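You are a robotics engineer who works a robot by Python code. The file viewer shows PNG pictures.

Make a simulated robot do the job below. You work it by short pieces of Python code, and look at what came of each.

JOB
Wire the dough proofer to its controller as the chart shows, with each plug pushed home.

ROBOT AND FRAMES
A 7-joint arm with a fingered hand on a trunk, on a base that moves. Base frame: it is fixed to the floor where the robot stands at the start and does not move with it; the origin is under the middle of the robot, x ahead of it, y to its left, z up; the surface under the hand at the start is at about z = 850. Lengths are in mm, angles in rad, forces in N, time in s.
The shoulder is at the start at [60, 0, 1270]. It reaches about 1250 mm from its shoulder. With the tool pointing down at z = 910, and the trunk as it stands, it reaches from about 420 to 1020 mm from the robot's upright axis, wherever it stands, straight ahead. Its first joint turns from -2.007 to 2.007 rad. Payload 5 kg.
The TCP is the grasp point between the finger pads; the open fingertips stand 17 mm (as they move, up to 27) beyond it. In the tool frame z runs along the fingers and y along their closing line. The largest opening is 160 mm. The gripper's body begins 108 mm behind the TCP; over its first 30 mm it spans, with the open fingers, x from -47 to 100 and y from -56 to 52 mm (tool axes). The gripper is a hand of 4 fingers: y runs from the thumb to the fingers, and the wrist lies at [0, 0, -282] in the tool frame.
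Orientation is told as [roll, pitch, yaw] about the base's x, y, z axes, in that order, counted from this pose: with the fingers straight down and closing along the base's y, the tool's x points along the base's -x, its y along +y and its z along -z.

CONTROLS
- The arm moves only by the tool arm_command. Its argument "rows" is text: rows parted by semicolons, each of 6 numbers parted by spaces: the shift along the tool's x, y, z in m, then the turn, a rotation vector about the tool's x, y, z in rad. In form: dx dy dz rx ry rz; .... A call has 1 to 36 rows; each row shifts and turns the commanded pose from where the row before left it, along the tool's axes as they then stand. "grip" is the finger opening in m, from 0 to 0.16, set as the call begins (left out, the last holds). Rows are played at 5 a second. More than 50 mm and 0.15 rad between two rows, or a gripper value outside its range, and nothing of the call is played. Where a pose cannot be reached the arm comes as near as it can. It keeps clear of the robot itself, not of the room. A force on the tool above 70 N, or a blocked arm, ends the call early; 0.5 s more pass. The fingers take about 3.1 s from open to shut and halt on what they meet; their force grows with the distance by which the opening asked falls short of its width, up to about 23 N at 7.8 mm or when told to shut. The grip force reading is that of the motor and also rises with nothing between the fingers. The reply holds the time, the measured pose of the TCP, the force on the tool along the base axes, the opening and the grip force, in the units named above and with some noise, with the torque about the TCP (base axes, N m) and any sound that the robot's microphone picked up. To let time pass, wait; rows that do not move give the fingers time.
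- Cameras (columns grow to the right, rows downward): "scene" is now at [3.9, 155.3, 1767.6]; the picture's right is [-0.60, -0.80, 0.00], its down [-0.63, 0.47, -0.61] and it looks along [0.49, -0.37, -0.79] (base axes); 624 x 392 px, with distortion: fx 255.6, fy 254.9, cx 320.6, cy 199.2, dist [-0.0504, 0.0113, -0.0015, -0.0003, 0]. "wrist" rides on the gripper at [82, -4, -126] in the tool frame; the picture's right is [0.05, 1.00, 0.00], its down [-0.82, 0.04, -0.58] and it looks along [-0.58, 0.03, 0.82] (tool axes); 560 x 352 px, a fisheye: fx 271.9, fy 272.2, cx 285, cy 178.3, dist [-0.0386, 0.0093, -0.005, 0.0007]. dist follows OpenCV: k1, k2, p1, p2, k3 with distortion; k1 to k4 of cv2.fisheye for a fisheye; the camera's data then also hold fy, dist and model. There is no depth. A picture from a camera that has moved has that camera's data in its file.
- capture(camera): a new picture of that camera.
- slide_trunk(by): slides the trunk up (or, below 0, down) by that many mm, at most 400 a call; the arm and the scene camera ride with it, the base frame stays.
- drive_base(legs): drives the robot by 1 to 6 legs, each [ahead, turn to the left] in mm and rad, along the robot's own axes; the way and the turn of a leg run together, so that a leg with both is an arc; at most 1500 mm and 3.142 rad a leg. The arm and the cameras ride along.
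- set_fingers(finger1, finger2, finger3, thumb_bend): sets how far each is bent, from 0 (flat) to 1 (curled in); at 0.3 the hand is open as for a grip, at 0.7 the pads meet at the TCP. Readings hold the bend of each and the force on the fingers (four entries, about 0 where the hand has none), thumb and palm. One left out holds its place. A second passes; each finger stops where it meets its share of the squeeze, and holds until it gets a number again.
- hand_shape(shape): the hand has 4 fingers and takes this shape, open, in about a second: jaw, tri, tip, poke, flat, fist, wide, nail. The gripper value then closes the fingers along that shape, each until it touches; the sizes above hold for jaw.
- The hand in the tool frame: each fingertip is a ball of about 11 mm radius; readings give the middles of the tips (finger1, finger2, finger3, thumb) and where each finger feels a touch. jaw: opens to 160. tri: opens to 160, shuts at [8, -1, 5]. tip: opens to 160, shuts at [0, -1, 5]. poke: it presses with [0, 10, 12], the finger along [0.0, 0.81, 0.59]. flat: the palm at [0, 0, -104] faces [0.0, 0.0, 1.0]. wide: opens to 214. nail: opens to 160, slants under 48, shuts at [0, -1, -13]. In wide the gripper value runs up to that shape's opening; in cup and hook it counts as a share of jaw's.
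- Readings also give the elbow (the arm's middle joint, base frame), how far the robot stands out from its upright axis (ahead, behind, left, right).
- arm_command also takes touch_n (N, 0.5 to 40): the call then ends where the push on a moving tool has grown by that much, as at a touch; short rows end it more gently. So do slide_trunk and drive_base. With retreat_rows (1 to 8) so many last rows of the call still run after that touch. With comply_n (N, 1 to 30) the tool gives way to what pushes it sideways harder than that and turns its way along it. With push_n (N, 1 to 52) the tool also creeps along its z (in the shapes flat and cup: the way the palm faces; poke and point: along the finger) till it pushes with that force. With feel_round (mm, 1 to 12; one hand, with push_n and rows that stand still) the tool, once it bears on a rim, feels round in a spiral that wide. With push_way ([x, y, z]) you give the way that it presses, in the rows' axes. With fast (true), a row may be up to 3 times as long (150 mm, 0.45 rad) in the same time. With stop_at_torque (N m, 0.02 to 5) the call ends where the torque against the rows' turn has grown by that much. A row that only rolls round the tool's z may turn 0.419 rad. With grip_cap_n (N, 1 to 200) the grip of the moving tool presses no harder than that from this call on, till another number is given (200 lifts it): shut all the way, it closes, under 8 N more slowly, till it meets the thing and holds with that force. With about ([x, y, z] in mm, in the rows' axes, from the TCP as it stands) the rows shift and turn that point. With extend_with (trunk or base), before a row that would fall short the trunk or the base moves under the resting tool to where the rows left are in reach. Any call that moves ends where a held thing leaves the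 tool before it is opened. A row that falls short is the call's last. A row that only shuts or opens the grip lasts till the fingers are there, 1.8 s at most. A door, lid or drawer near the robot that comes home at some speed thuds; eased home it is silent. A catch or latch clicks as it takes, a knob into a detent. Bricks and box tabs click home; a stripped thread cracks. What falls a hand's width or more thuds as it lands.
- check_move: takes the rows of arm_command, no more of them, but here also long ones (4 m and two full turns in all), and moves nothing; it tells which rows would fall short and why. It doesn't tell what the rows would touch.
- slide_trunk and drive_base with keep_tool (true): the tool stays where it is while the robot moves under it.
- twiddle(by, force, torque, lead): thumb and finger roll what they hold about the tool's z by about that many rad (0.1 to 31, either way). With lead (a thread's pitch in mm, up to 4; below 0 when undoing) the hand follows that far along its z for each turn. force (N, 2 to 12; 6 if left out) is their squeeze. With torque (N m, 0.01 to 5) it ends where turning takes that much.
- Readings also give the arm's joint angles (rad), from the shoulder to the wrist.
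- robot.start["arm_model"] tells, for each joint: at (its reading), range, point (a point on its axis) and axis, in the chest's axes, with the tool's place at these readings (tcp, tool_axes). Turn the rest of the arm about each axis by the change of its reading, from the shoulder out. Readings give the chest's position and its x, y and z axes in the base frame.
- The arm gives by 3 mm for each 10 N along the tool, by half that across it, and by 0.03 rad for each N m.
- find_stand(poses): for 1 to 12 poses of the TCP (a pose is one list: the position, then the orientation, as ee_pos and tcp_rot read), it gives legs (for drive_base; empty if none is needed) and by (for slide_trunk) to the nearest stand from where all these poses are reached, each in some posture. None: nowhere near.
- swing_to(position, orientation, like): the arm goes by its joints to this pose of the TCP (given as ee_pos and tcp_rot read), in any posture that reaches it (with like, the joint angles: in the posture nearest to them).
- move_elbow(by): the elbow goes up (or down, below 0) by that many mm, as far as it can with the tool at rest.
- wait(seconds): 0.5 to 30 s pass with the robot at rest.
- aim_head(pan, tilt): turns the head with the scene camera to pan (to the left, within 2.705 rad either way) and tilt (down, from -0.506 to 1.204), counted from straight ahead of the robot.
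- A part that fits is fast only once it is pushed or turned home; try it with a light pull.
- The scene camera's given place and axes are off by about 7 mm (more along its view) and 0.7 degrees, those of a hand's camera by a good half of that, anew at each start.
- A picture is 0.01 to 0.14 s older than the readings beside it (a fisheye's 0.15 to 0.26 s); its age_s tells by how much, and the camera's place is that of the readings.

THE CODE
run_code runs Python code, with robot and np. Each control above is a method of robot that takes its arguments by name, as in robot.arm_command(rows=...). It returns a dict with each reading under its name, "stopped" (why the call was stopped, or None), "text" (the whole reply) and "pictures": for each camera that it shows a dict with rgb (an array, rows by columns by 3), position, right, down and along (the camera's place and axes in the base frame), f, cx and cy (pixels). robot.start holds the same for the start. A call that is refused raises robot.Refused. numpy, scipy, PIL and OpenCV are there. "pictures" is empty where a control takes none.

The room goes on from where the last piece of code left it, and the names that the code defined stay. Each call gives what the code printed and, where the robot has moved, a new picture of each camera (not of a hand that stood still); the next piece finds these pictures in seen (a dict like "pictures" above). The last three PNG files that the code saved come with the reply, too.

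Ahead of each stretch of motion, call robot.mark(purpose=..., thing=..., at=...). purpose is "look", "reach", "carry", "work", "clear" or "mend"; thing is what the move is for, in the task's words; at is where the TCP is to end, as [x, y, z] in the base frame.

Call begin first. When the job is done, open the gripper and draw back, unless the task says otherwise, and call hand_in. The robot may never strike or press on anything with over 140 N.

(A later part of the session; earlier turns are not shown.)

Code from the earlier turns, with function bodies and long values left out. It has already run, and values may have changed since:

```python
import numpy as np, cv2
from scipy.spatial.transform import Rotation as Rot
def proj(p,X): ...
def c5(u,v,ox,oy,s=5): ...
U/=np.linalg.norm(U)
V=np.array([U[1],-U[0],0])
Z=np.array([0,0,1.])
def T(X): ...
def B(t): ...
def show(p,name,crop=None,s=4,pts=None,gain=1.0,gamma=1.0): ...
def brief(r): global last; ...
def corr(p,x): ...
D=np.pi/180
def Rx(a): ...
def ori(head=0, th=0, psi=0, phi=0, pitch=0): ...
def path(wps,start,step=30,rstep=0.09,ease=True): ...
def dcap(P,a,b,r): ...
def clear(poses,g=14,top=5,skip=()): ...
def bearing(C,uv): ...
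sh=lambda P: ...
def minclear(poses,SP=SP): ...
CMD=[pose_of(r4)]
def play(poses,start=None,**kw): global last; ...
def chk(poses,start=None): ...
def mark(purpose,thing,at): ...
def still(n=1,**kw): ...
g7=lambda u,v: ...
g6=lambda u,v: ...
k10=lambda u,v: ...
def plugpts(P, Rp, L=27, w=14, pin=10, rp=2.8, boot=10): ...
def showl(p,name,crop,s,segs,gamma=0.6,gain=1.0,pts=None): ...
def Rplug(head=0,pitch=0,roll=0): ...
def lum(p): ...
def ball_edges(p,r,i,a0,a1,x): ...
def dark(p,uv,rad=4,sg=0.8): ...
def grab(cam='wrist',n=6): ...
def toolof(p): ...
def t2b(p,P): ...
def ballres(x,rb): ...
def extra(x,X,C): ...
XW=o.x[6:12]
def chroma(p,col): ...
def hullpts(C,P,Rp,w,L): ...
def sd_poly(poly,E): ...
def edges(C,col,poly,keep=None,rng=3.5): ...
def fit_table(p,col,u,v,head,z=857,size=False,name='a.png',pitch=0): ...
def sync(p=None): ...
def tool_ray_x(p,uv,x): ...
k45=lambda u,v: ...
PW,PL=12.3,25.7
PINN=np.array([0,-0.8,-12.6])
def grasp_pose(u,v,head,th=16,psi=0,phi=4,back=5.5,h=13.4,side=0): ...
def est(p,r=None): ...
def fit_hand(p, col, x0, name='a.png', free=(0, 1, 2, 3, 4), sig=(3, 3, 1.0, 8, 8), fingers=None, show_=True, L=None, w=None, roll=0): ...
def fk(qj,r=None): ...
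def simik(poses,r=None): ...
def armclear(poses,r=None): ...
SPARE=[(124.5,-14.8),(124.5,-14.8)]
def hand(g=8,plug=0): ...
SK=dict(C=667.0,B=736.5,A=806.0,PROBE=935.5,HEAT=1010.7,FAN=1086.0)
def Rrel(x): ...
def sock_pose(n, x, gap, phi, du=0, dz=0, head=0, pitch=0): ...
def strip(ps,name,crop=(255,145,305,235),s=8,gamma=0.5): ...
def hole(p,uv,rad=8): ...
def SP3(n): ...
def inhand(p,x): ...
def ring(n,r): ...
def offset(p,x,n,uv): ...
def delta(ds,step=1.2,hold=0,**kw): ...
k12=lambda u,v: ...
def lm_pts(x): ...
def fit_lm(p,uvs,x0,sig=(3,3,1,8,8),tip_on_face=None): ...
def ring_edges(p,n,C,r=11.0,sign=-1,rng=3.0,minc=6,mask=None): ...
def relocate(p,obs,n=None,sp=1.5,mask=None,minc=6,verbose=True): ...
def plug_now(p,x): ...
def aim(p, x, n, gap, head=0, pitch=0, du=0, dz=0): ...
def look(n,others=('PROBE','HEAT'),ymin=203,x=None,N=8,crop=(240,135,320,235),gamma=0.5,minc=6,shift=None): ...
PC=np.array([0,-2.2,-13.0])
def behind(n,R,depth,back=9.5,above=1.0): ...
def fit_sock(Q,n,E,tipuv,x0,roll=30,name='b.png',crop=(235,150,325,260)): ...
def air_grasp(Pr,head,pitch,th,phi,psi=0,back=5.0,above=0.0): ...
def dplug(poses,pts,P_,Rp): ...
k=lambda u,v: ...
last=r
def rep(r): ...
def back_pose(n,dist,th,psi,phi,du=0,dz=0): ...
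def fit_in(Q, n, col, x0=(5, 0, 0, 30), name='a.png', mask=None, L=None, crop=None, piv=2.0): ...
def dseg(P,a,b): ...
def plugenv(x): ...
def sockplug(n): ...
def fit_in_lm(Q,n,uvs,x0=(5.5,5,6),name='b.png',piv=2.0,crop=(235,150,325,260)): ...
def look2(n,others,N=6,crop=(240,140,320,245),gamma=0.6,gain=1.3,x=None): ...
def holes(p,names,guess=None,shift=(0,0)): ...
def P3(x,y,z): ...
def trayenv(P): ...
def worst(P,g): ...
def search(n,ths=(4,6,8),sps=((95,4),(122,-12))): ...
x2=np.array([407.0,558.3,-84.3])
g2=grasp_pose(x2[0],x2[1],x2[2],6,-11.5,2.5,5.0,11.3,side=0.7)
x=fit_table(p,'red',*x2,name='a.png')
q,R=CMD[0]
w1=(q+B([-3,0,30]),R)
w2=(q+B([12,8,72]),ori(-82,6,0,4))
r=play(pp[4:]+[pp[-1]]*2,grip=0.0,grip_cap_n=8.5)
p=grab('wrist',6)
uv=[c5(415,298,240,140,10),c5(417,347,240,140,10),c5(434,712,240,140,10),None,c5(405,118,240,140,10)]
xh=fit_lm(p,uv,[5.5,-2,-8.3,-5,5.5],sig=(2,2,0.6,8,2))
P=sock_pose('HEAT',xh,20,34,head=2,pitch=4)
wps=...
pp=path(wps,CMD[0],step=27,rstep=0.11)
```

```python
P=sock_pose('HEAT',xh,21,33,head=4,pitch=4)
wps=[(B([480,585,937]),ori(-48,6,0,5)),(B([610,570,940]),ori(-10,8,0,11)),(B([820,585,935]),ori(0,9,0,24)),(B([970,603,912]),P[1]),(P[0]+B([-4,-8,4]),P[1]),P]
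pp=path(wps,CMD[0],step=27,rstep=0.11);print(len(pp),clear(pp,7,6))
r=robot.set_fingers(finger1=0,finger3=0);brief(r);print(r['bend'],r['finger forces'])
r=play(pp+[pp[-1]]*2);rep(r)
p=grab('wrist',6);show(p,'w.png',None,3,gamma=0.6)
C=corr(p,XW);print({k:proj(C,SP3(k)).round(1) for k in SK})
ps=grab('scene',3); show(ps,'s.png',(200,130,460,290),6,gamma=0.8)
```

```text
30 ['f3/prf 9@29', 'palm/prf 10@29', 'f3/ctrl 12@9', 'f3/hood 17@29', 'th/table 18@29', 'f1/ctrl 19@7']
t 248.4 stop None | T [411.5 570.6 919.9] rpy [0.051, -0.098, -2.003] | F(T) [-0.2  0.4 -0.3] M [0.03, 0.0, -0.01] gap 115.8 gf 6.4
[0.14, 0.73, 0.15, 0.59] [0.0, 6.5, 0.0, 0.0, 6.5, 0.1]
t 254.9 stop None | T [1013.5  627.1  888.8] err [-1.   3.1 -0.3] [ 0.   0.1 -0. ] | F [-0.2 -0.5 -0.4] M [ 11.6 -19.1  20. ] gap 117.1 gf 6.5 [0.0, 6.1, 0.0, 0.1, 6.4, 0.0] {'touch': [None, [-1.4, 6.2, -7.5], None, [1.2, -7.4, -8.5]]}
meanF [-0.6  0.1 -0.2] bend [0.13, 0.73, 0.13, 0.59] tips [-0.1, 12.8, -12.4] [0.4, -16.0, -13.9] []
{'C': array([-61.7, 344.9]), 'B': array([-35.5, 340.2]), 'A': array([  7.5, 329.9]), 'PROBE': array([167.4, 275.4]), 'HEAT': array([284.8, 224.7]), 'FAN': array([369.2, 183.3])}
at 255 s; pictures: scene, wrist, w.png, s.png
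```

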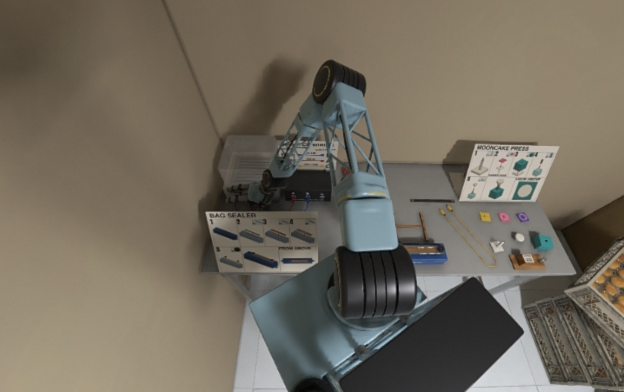

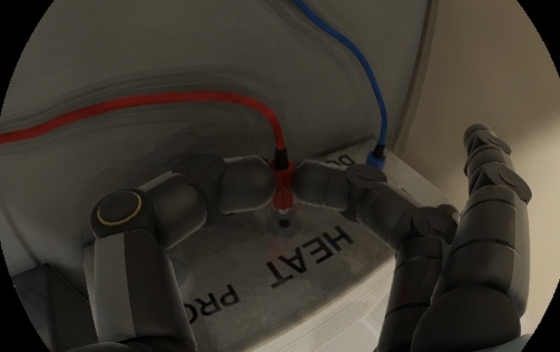

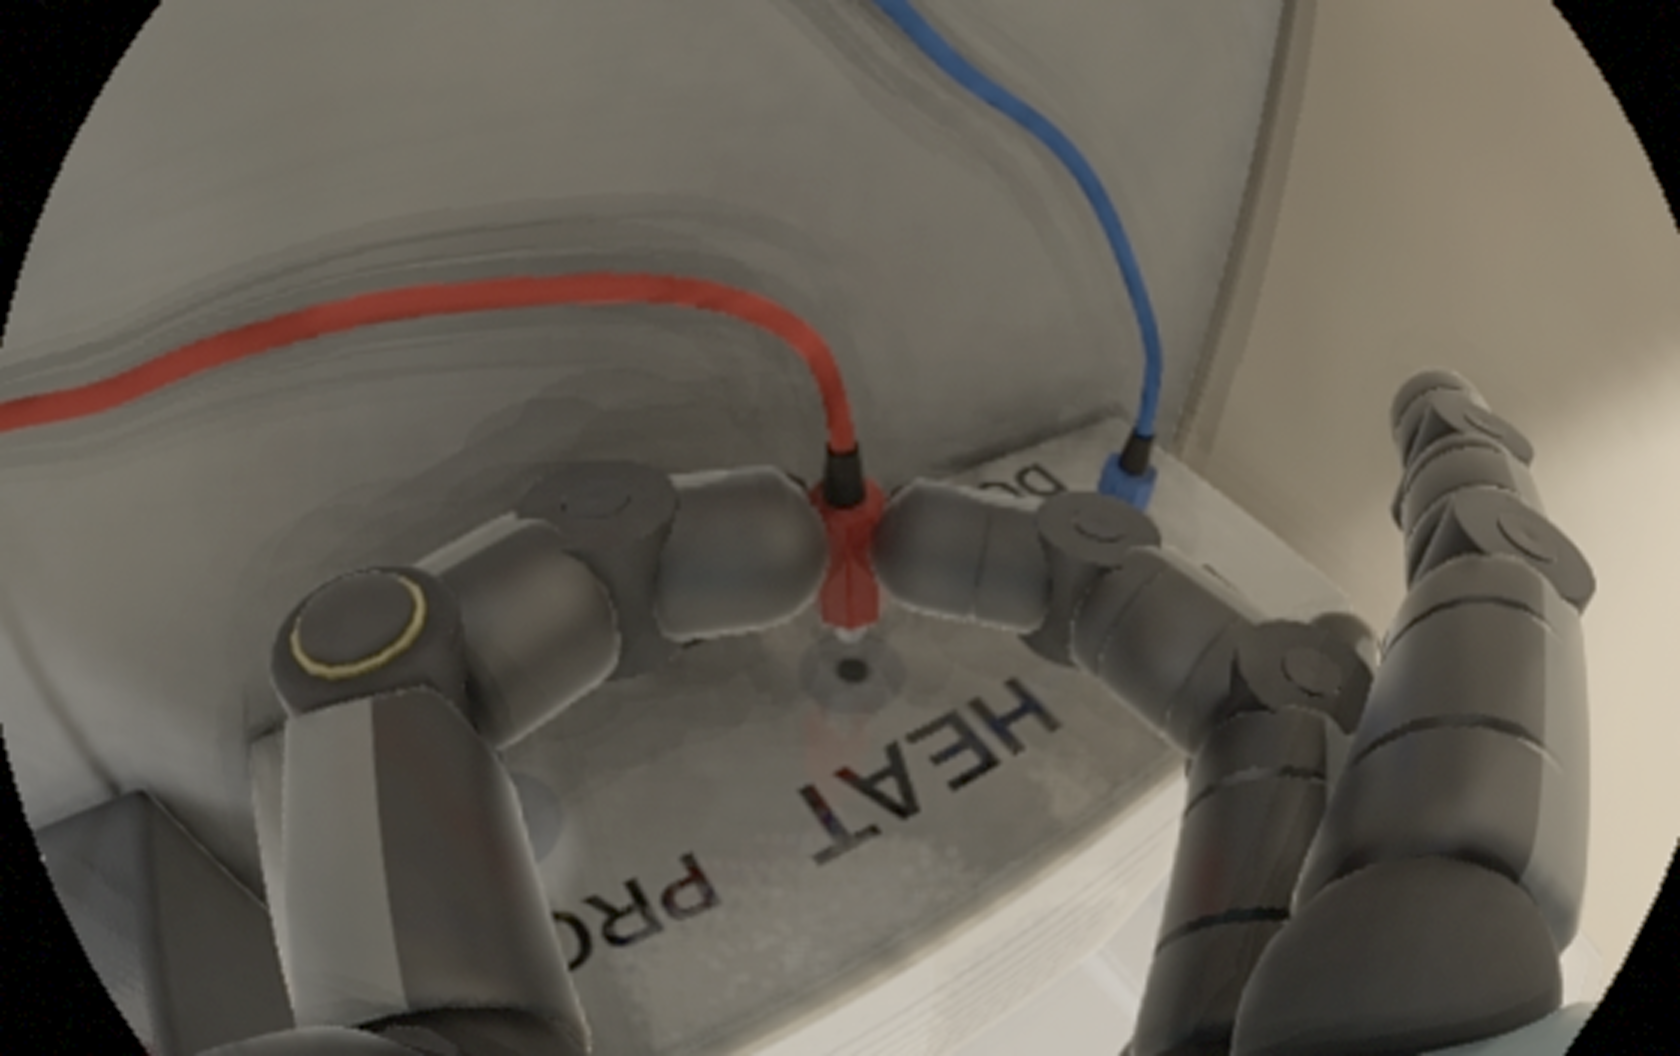

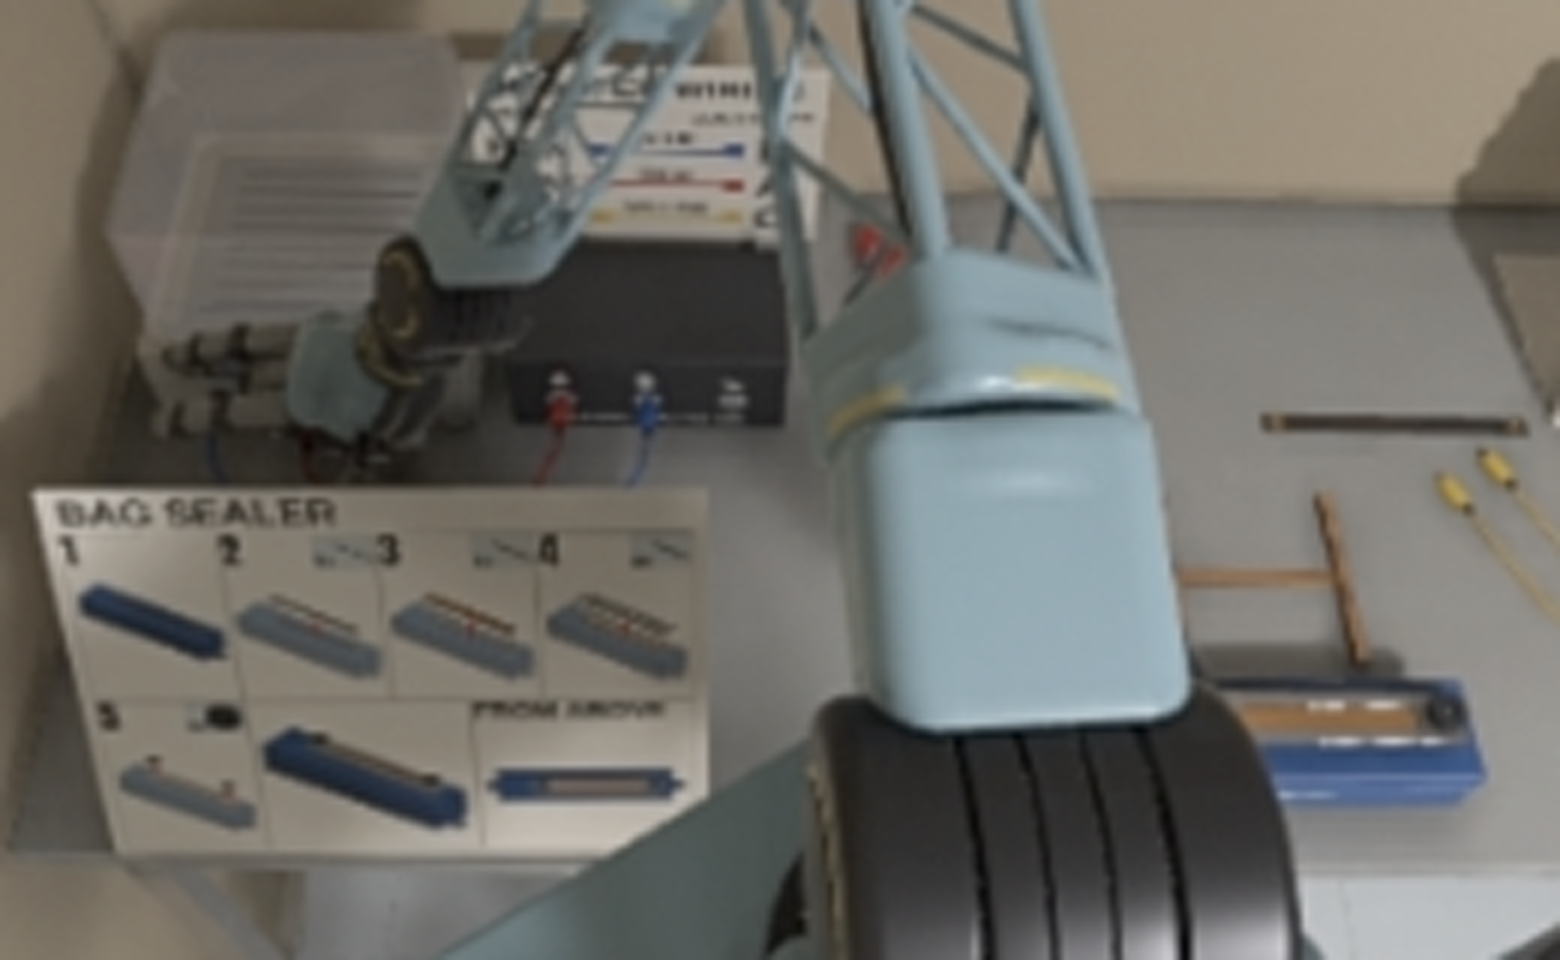

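```python
print(last['fingertips'])
Q=look2('HEAT',('HEAT',),gain=2.0,gamma=0.9,N=8)
show(Q,'b.png',(140,240,210,310),10,gain=2,gamma=0.9)
showl(corr(Q,XW),'b.png',np.array((140,240,210,310)),10,[ring('PROBE',11)],gamma=0.9,gain=2)
```

```text
[[29.8, 112.0, -5.3], [-0.1, 12.8, -12.4], [-29.6, 111.3, -4.5], [0.4, -16.0, -13.9]]
reloc [0.1 0.5 1. ] [-0.1 -0.3 -0. ] res [0.1 0.1] ring n 0 mean 0.00 rms 0.00
hole-tip [0.5 7.8 0.1] axis head 3.8 pitch 4.2 tool [1014.2  627.2  888.9]
at 255 s; pictures: a.png, b.png
```

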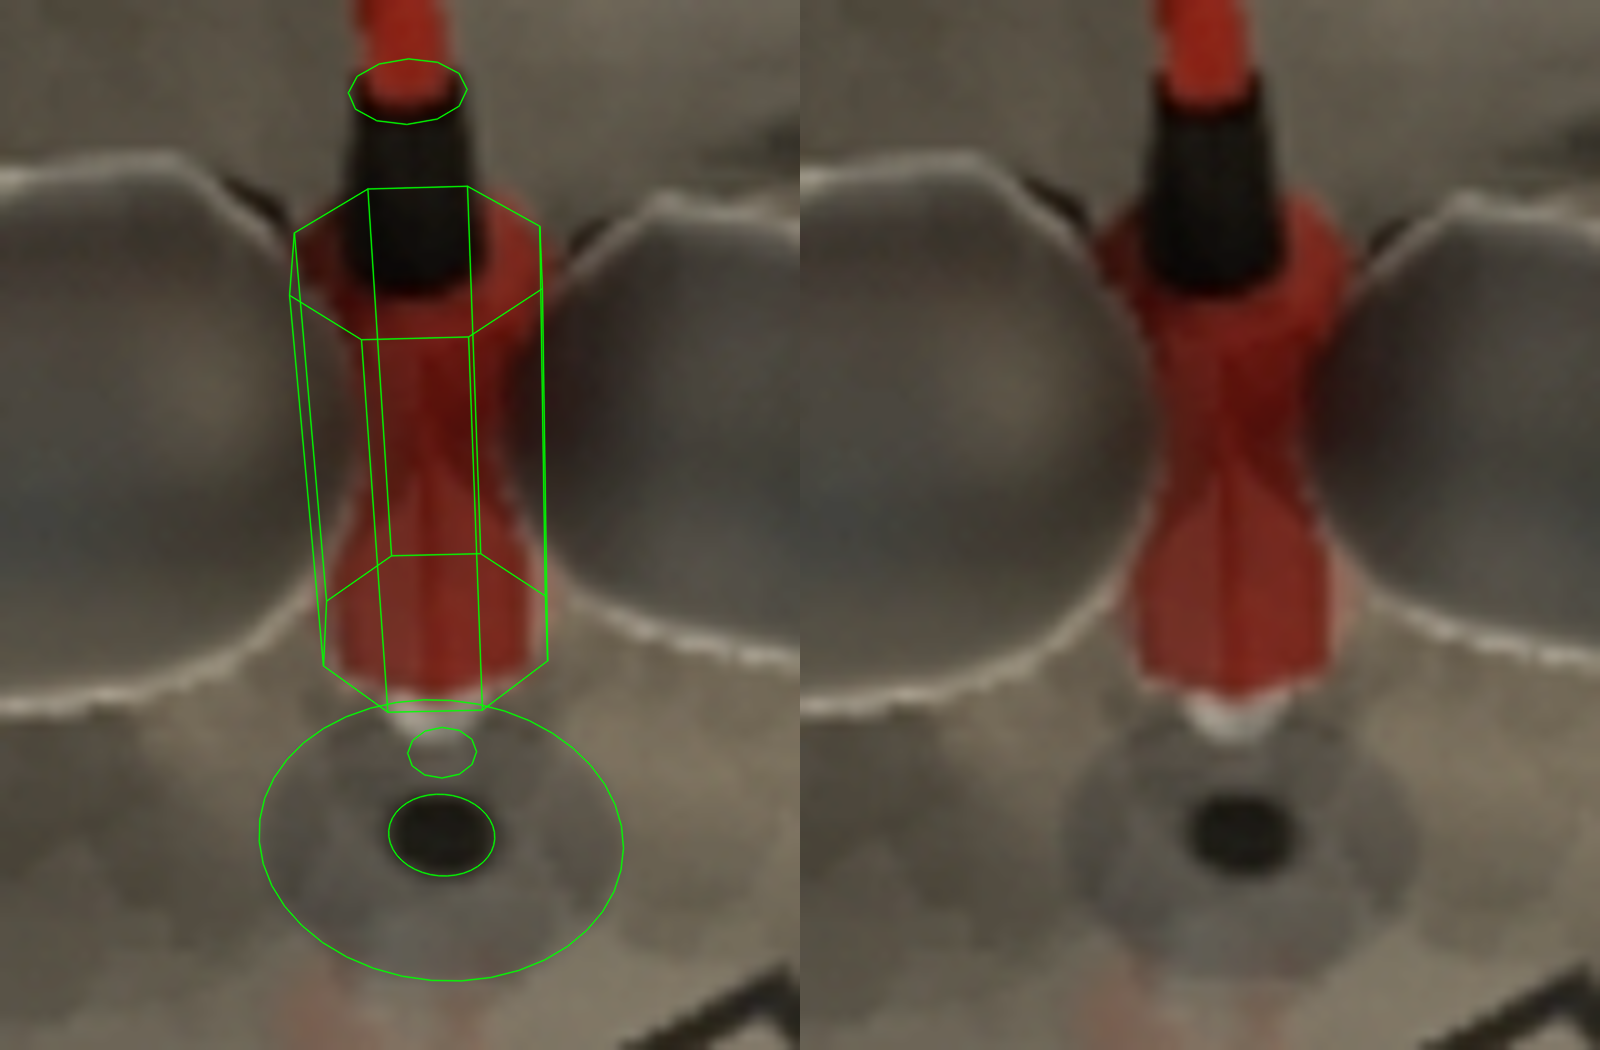

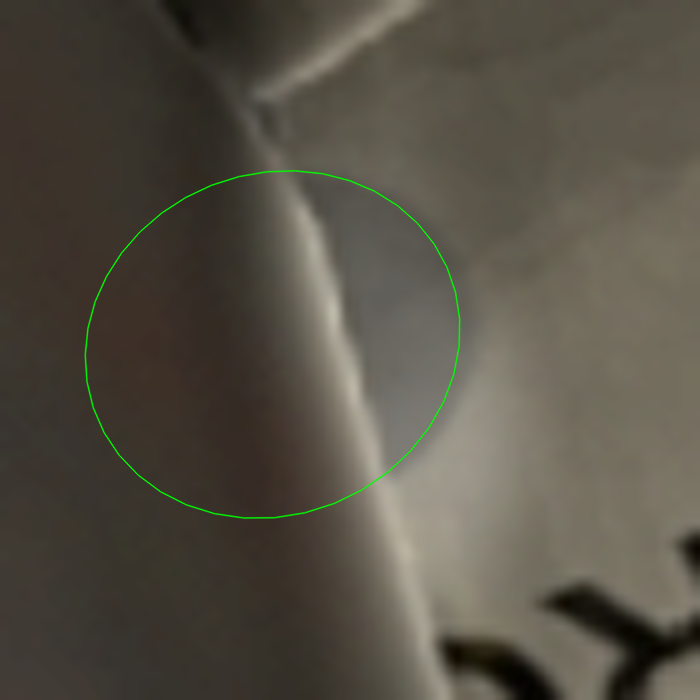

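```python
p=Q;C=corr(Q,XW)
ob={'HEAT':(holes(Q,('HEAT',))['HEAT'],0.3),'PROBE':(proj(C,SP3('PROBE'))+[1.3,0.2],0.5)}
Q=relocate(Q,ob,None,sp=2.0)
uv=[c5(413,298,240,140,10),c5(417,345,240,140,10),c5(433,704,240,140,10),None,c5(406,108,240,140,10)]
xh=fit_lm(Q,uv,[6.3,-2.4,-7.8,-5,4.6],sig=(1.5,2,0.6,8,2))
tip,Rp=plug_now(Q,xh);print('hole-tip',T(SP3('HEAT')-tip),T(Rp[:,0])/D)
r=robot.set_fingers(finger1=0.01,finger3=0.01);brief(r);print(r['bend'],r['finger forces'],r['fingertips'])
SPARE[:]=[tuple(r['fingertips'][0][1:]),tuple(r['fingertips'][2][1:])]
CMD[0]=toolof(Q)
for hd in (4,5.5):
  for dphi in (0,2,4):
    P=aim(Q,xh,'HEAT',2.0,head=hd,pitch=4);Rr=Rot.from_rotvec(Rplug(0)[:,0]*dphi*D).as_matrix();c=SP3('HEAT');P=(c+Rr@(P[0]-c),Rr@P[1])
    print(hd,dphi,clear([(P[0]+6.5*V,P[1])],7,4))
```

```text
reloc [-0.5 -1.1  0.6] [ 0.6 -0.3 -0.5] res [ 0.3  0.4 -0.5 -0.7] ring n 0 mean 0.00 rms 0.00
lm [6.44, -2.54, -7.94, -5.01, 4.64] +- [0.4 0.1 0.6 0.6 0.9] res [ 0.2  0.2 -0.2 -1.   0.   0.1  0.1  0.7]
hole-tip [ 0.8  8.8 -0.1] [ 3.7 57.   4.1]
t 256.0 stop None | T [1013.5  627.   888.8] rpy [0.583, -0.09, -0.614] | F(T) [ 0.5  0.2 -0.5] M [-0.01, -0.01, 0.03] gap 125.6 gf 6.4
[0.05, 0.73, 0.06, 0.59] [0.0, 6.1, 0.0, 0.0, 6.4, 0.1] [[29.6, 120.7, -12.6], [-0.1, 12.8, -12.4], [-29.7, 120.1, -11.0], [0.4, -16.0, -13.9]]
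4 0 ['f3/hood 2@0', 'palm/prf 3@0', 'f3/prf 4@0', 'palm/hood 4@0']
4 2 ['palm/prf -1@0', 'f3/hood 2@0', 'palm/hood 4@0', 'f3/prf 7@0']
4 4 ['palm/prf -4@0', 'f3/hood 2@0', 'palm/hood 4@0', 'f3/prf 11@0']
5.5 0 ['palm/hood 2@0', 'palm/prf 3@0', 'f3/prf 4@0', 'f3/hood 4@0']
5.5 2 ['palm/prf -1@0', 'palm/hood 2@0', 'f3/hood 4@0', 'f3/prf 7@0']
5.5 4 ['palm/prf -4@0', 'palm/hood 2@0', 'f3/hood 4@0', 'th/prf 10@0']
at 256 s; pictures: scene, wrist
```

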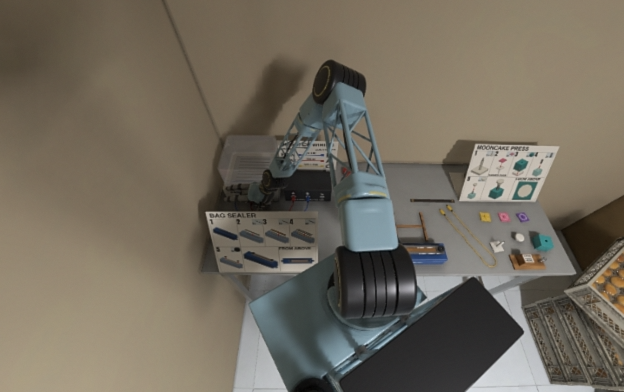

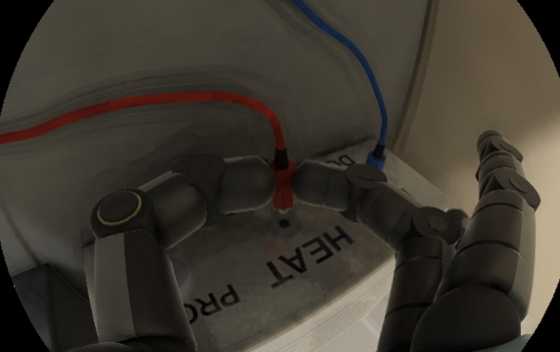

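```python
P=aim(Q,xh,'HEAT',2.0,head=4.5,pitch=4)
pp=path([P],CMD[0],step=3,rstep=0.03,ease=False)
r=play(pp+[pp[-1]]*2,touch_n=2.5)
p=grab('wrist',5)
ob={'HEAT':(proj(corr(p,XW),SP3('HEAT')),10.)}
Q=relocate(p,ob,None)
showl(corr(Q,XW),'a.png',np.array((240,140,320,245)),10,plugpts(*inhand(Q,xh),L=PL,w=PW,rp=2.0)+[ring('HEAT',3.2),ring('HEAT',11)],gamma=0.9,gain=2.2)
show(p,'b.png',(240,140,320,245),10,gamma=0.9,gain=2.2)
showl(corr(Q,XW),'c.png',np.array((130,235,200,305)),10,[ring('PROBE',11)],gamma=0.9,gain=2)
print(T(SP3('HEAT')-plug_now(Q,xh)[0]))
```

```text
t 257.2 stop None | T [1011.6  632.9  889.6] err [-2.5  0.   0.1] [-0.   0.  -0.2] | F [ 0.1  0.2 -0.3] M [-14.7  32.9 -10. ] gap 125.6 gf 5.5 [0.0, 6.2, 0.1, 0.0, 6.4, 0.0] {'touch': [None, [-1.3, 6.4, -7.1], None, [1.5, -7.1, -9.1]]}
reloc [0. 0. 0.] [0. 0. 0.] res [ 0. -0.] ring n 0 mean 0.00 rms 0.00
[0.7 3.2 1.3]
at 257 s; pictures: scene, wrist, a.png, b.png, c.png
```

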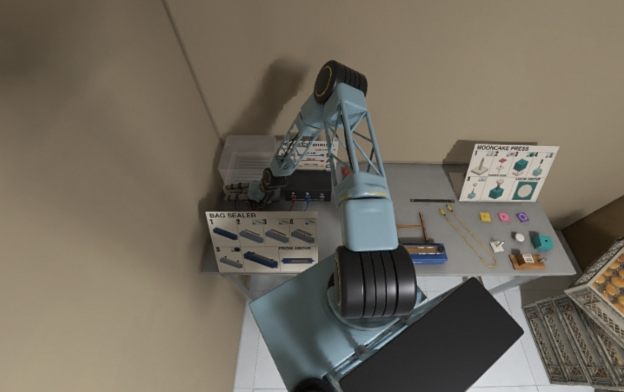

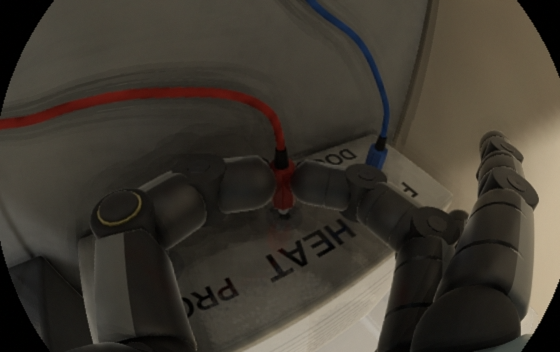

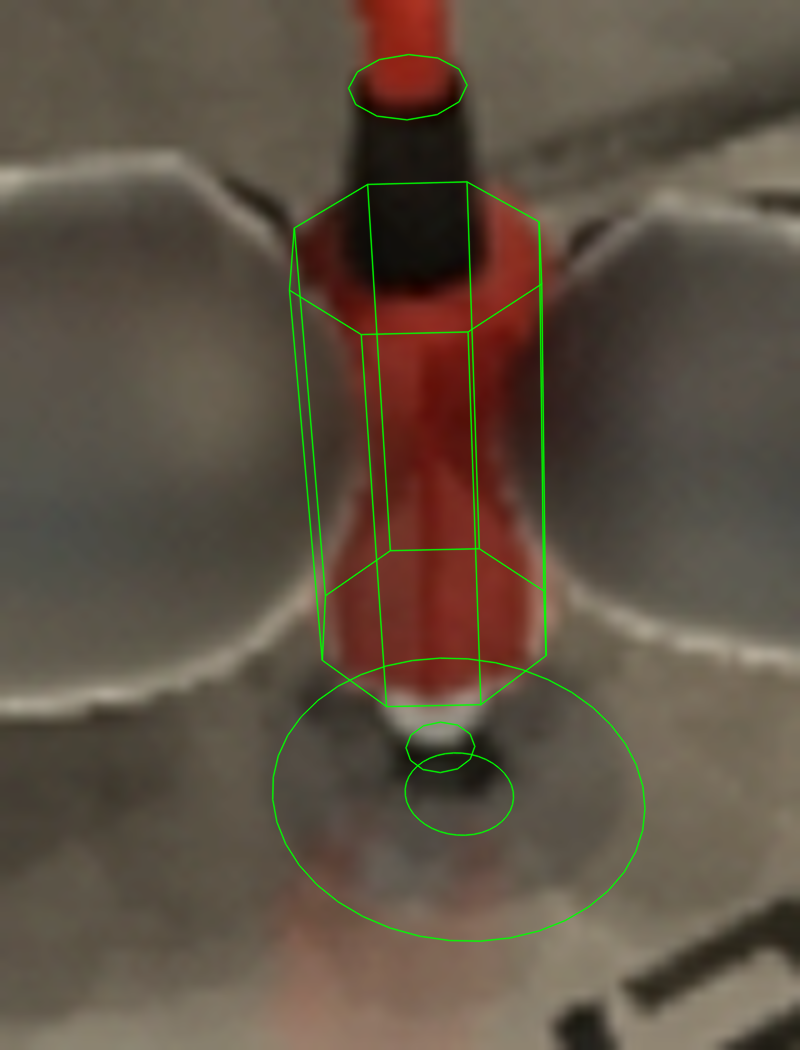

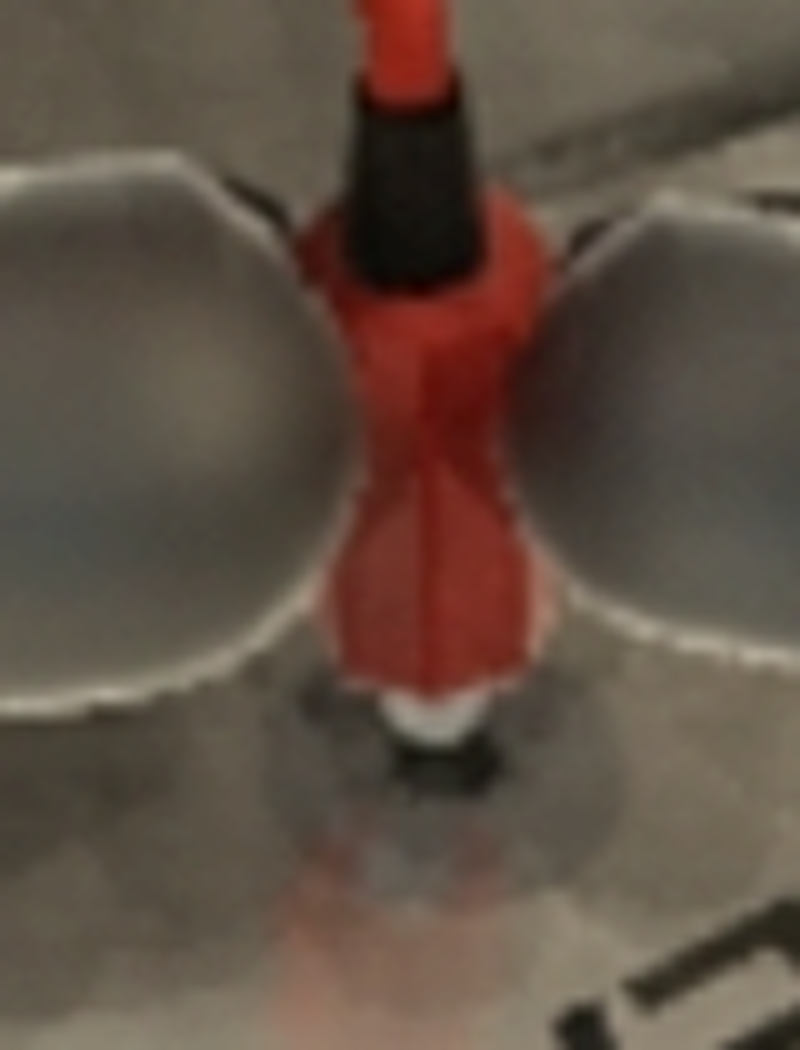

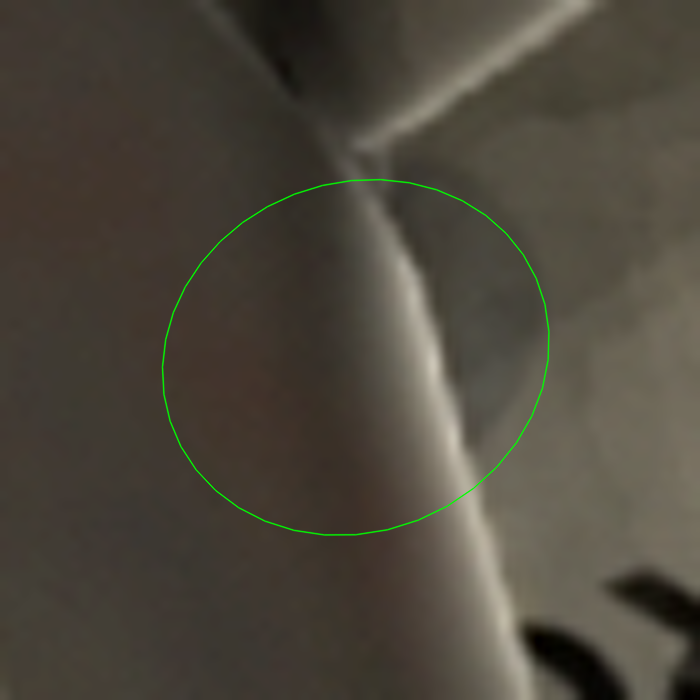

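```python
C=corr(p,XW)
Q=relocate(p,{'HEAT':(proj(C,SP3('HEAT'))+[-1.3,-3.5],0.3),'PROBE':(proj(C,SP3('PROBE'))+[-0.8,-3.3],0.6)},None,sp=2.0)
uv=[c5(413,294,240,140,10),c5(417,341,240,140,10),c5(432,700,240,140,10),None,c5(406,106,240,140,10)]
xh=fit_lm(Q,uv,[6.4,-2.4,-7.7,-5,4.6],sig=(1.5,2,0.5,8,2))
tip,Rp=plug_now(Q,xh);d=T(SP3('HEAT')-tip);print('hole-tip',d)
d=d+T(toolof(Q)[1][:,1])*0.2
mark('work','red plug into socket HEAT',T(CMD[0][0])+d+[0,5,0])
r=delta([[d[0],max(d[1]-1,0.5),d[2]],[d[0]+0.1,d[1]+2,d[2]+0.2],[d[0]+0.2,d[1]+8,d[2]+0.4]],step=1.4,hold=2,touch_n=5);rep(r)
p=grab('wrist',4);show(p,'w.png',(240,140,320,245),10,gamma=0.9,gain=2.2)
```

```text
reloc [-0.3  0.9  1.9] [ 0.4 -0.6 -0.5] res [ 0.2  0.5 -0.3 -0.9] ring n 0 mean 0.00 rms 0.00
lm [6.54, -2.55, -7.78, -4.92, 4.81] +- [0.4 0.1 0.5 0.6 0.8] res [ 0.2  0.2 -0.3 -0.9  0.   0.1  0.1  0.5]
hole-tip [ 0.9  2.4 -0.3]
t 259.6 stop stopped in row 9: the force on the tool changed by as much as was asked; the commanded pose now lies on the row's line, as far along as the tool got | T [1014.7  638.1  888.5] err [-0.7 -5.2 -1.2] [-0.1 -0.   0. ] | F [ 0.6 -0.2 -0.4] M [-35.2 -36.9  50. ] gap 127.5 gf 7.0 [0.0, 6.7, 0.4, 0.0, 7.0, 0.1] {'touch': [None, [-1.8, 5.8, -5.9], None, [1.5, -6.5, -7.7]]}
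meanF None bend [0.03, 0.73, 0.01, 0.59] tips [-0.1, 12.8, -12.4] [0.4, -16.0, -13.9] []
at 260 s; pictures: scene, wrist, w.png
```

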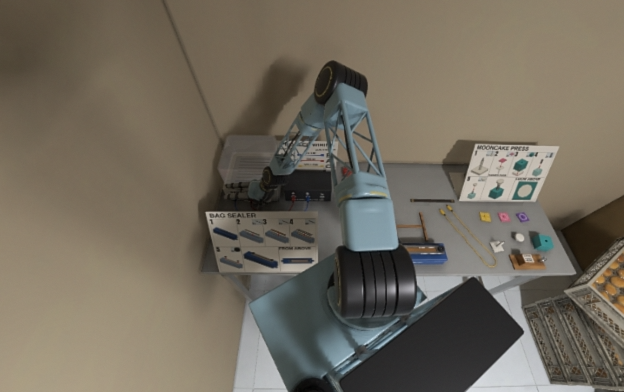

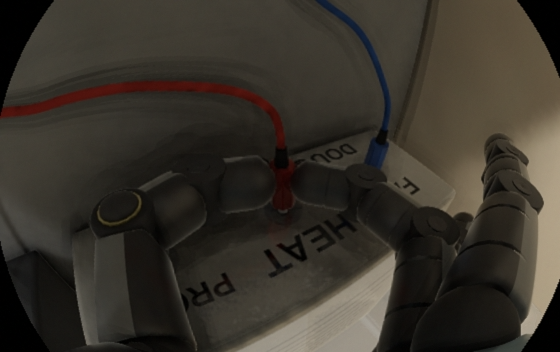

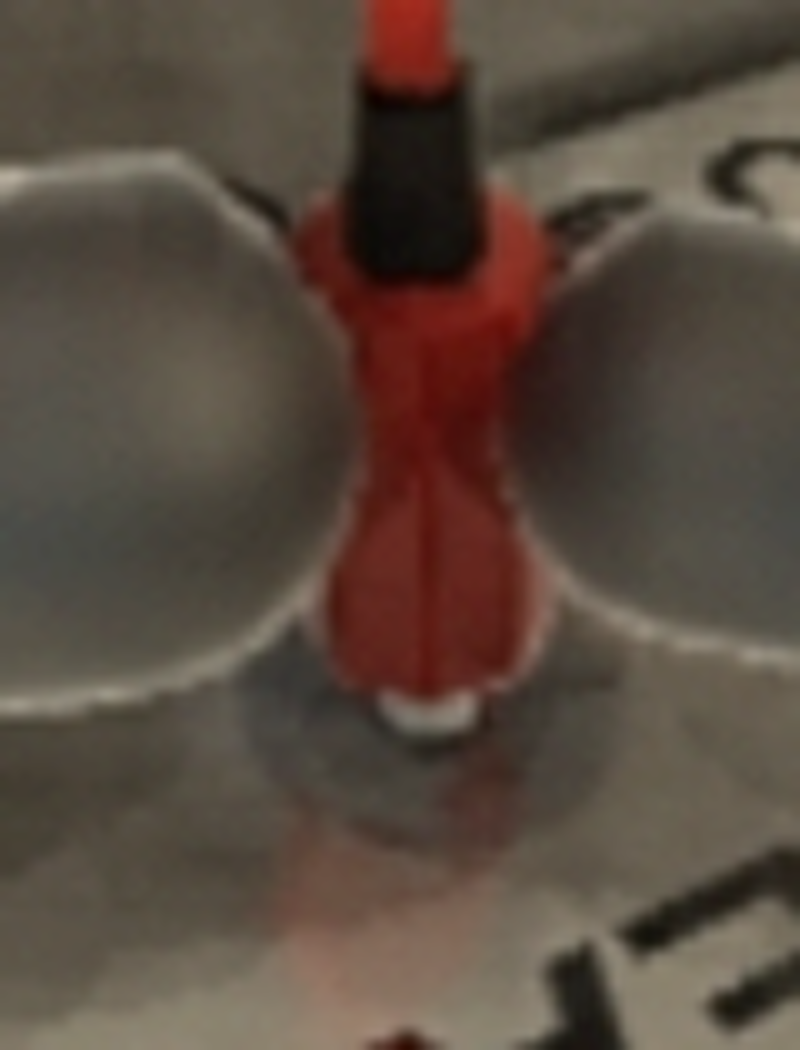

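```python
q,R=CMD[0];c=q+R@np.array([0,-2,-8.]);dR=Rot.from_rotvec(Z*1.5*D).as_matrix()@Rot.from_rotvec(-U*2*D).as_matrix()
print('lean check',T(dR@R[:,2]),T(R[:,2]))
if T(dR@R[:,2])[1]<T(R[:,2])[1]-0.02: dR=Rot.from_rotvec(Z*1.5*D).as_matrix()@Rot.from_rotvec(U*2*D).as_matrix()
R2=dR@R;q2=c+dR@(q-c);print(T(R2[:,2]),T(q2+R2@np.array([-30,125,-15]))-T(q+R@np.array([-30,125,-15])))
pp=path([(q2+0.8*V,R2),(q2+B([0,5.5,0.3]),R2)],CMD[0],step=1.3,rstep=0.02,ease=False)
r=play(pp+[pp[-1]],touch_n=5);rep(r)
p=grab('wrist',4);show(p,'w.png',(240,140,320,245),10,gamma=0.9,gain=2.2)
```

```text
lean check [ 0.5  0.1 -0.8] [ 0.5  0.1 -0.8]
[ 0.5  0.1 -0.8] [ 0.6 -5.4  0.9]
t 261.3 stop stopped in row 6: the force on the tool changed by as much as was asked; the commanded pose now lies on the row's line, as far along as the tool got | T [1012.7  639.7  888.4] err [-2.  -3.9 -0.4] [ 0.1  0.1 -0.1] | F [ 0.  -0.7  0.5] M [ 8.5 -5.3 20. ] gap 126.9 gf 7.2 [0.0, 7.2, 0.1, 0.0, 7.1, 0.0] {'touch': [None, [-1.9, 5.2, -5.6], None, [2.3, -6.7, -8.4]]}
meanF None bend [0.04, 0.73, 0.02, 0.59] tips [-0.1, 12.8, -12.4] [0.4, -16.0, -13.9] []
at 261 s; pictures: scene, wrist, w.png
```

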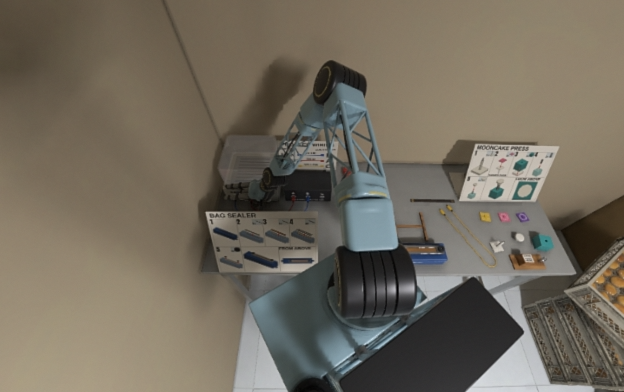

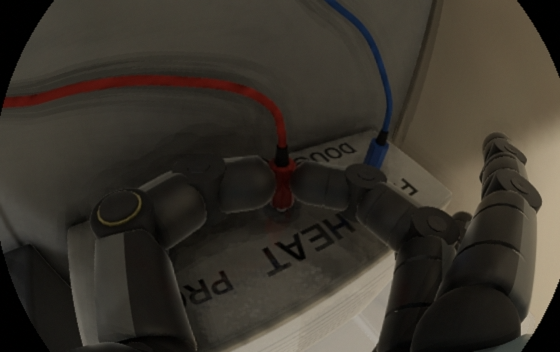

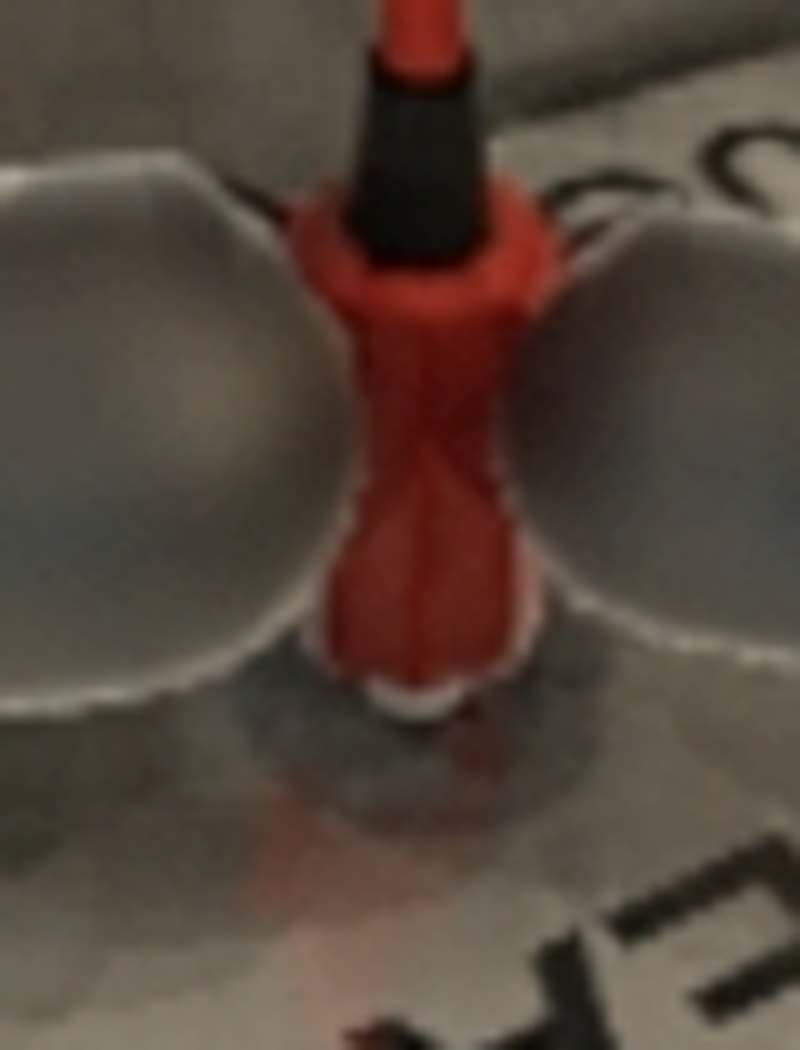

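```python
r=delta([[0,3.4,0.2]],step=1.7,hold=3);rep(r)
p=grab('wrist',5);C=corr(p,XW)
showl(C,'a.png',np.array((240,140,320,245)),10,[ring('HEAT',11)],gamma=0.9,gain=2.2)
showl(C,'c.png',np.array((120,235,190,305)),8,[ring('PROBE',11)],gamma=0.9,gain=2)
```

```text
t 262.6 stop None | T [1012.8  640.1  888.1] err [ 0.  -3.  -0.5] [ 0.1 -0.1  0.1] | F [-0.1 -4.2  1.2] M [-63.6  -7.1  10. ] gap 126.9 gf 7.6 [0.0, 7.7, 0.1, 0.1, 7.2, 0.0] {'touch': [None, [-1.8, 6.0, -6.2], None, [1.6, -7.2, -6.9]]}
meanF [-0.2 -5.8  0.6] bend [0.04, 0.73, 0.02, 0.59] tips [-0.1, 12.8, -12.4] [0.4, -16.0, -13.9] []
at 263 s; pictures: scene, wrist, a.png, c.png
```

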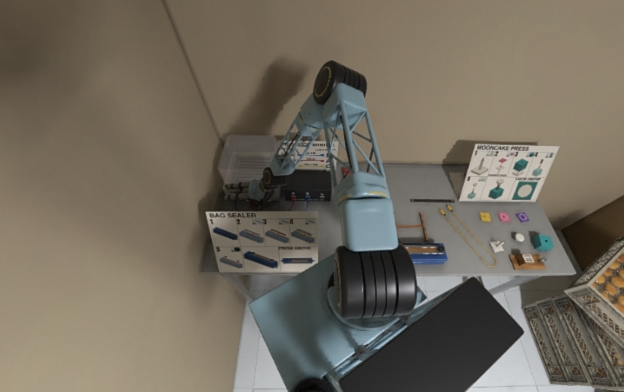

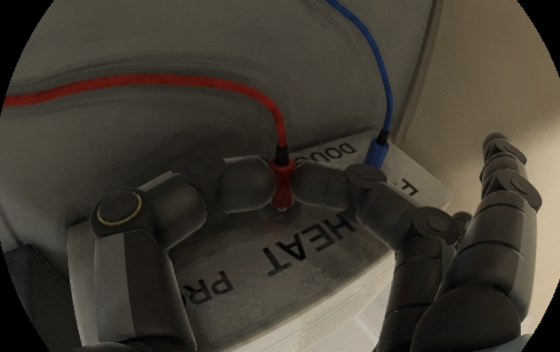

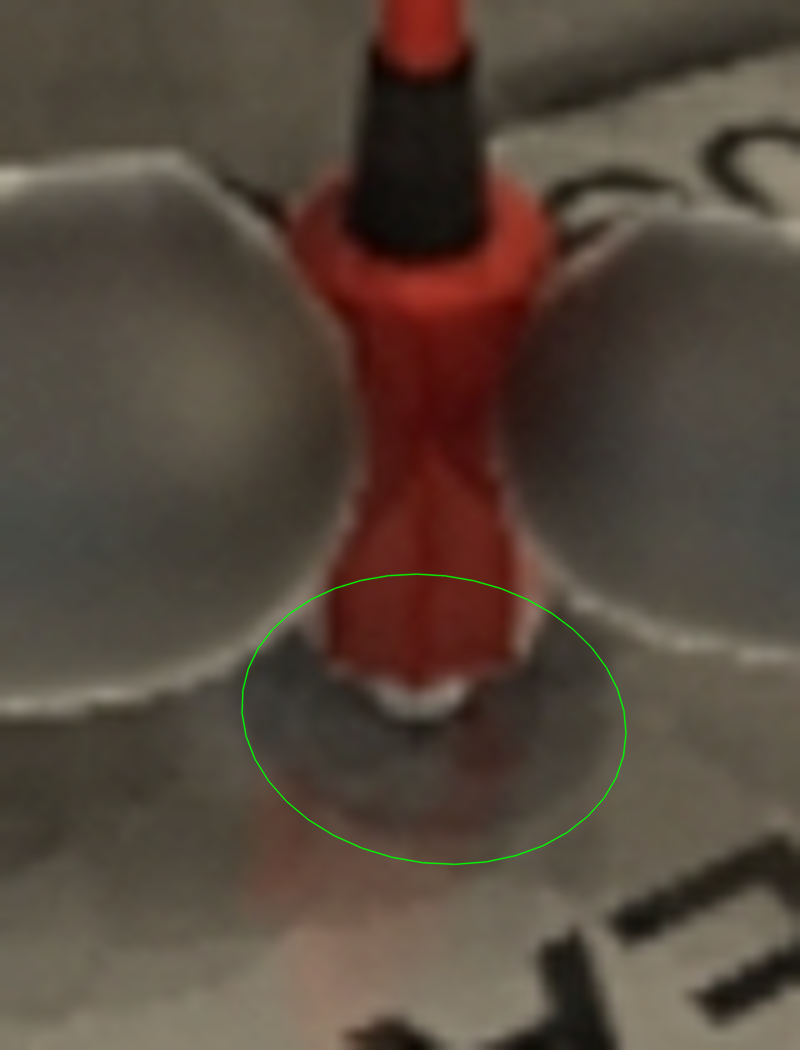

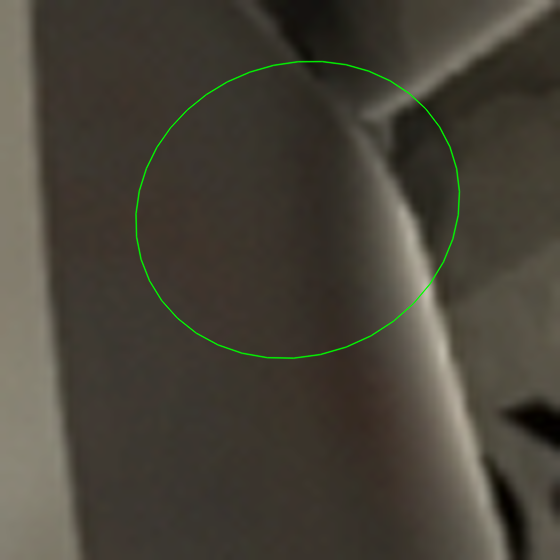

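```python
r=delta([[0,2.2,0.1]],step=1.2,hold=2);rep(r)
p=grab('wrist',5);C=corr(p,XW)
showl(C,'a.png',np.array((240,140,320,245)),10,[ring('HEAT',11)],gamma=0.9,gain=2.2)
SPARE[:]=[(95,4),(95,4)]
for th,psi,phi in ((13,8,27),(13,8,20),(12,7.5,24)): print('home',clear([back_pose('HEAT',33,th,psi,phi)],1,5))
print(T(toolof(p)[0]),T(t2b(p,PC)))
```

```text
t 263.5 stop None | T [1014.3  641.9  890.2] err [ 1.5 -3.4  1.5] [ 0.1  0.  -0. ] | F [-0.4 -7.4  0. ] M [-74.3 -24.  -20. ] gap 126.9 gf 8.2 [0.1, 7.9, 0.0, 0.0, 7.7, 0.4] {'touch': [None, [-3.1, 6.2, -4.7], None, [-0.1, -7.2, -6.7]]}
meanF [-0.4 -7.2 -0.1] bend [0.04, 0.73, 0.02, 0.59] tips [-0.1, 12.8, -12.4] [0.4, -16.0, -13.9] []
home ['f3/prf 3@0', 'th/prf 15@0', 'palm/prf 18@0', 'palm/hood 21@0', 'th/table 21@0']
home ['f3/prf 3@0', 'th/prf 15@0', 'f3/pF 16@0', 'f1/pF 17@0', 'palm/hood 21@0']
home ['f3/prf 2@0', 'th/prf 16@0', 'palm/hood 20@0', 'f3/pF 20@0', 'palm/prf 21@0']
[1016.4  640.   889. ] [1007.4  638.7  898.6]
at 264 s; pictures: scene, wrist, a.png
```

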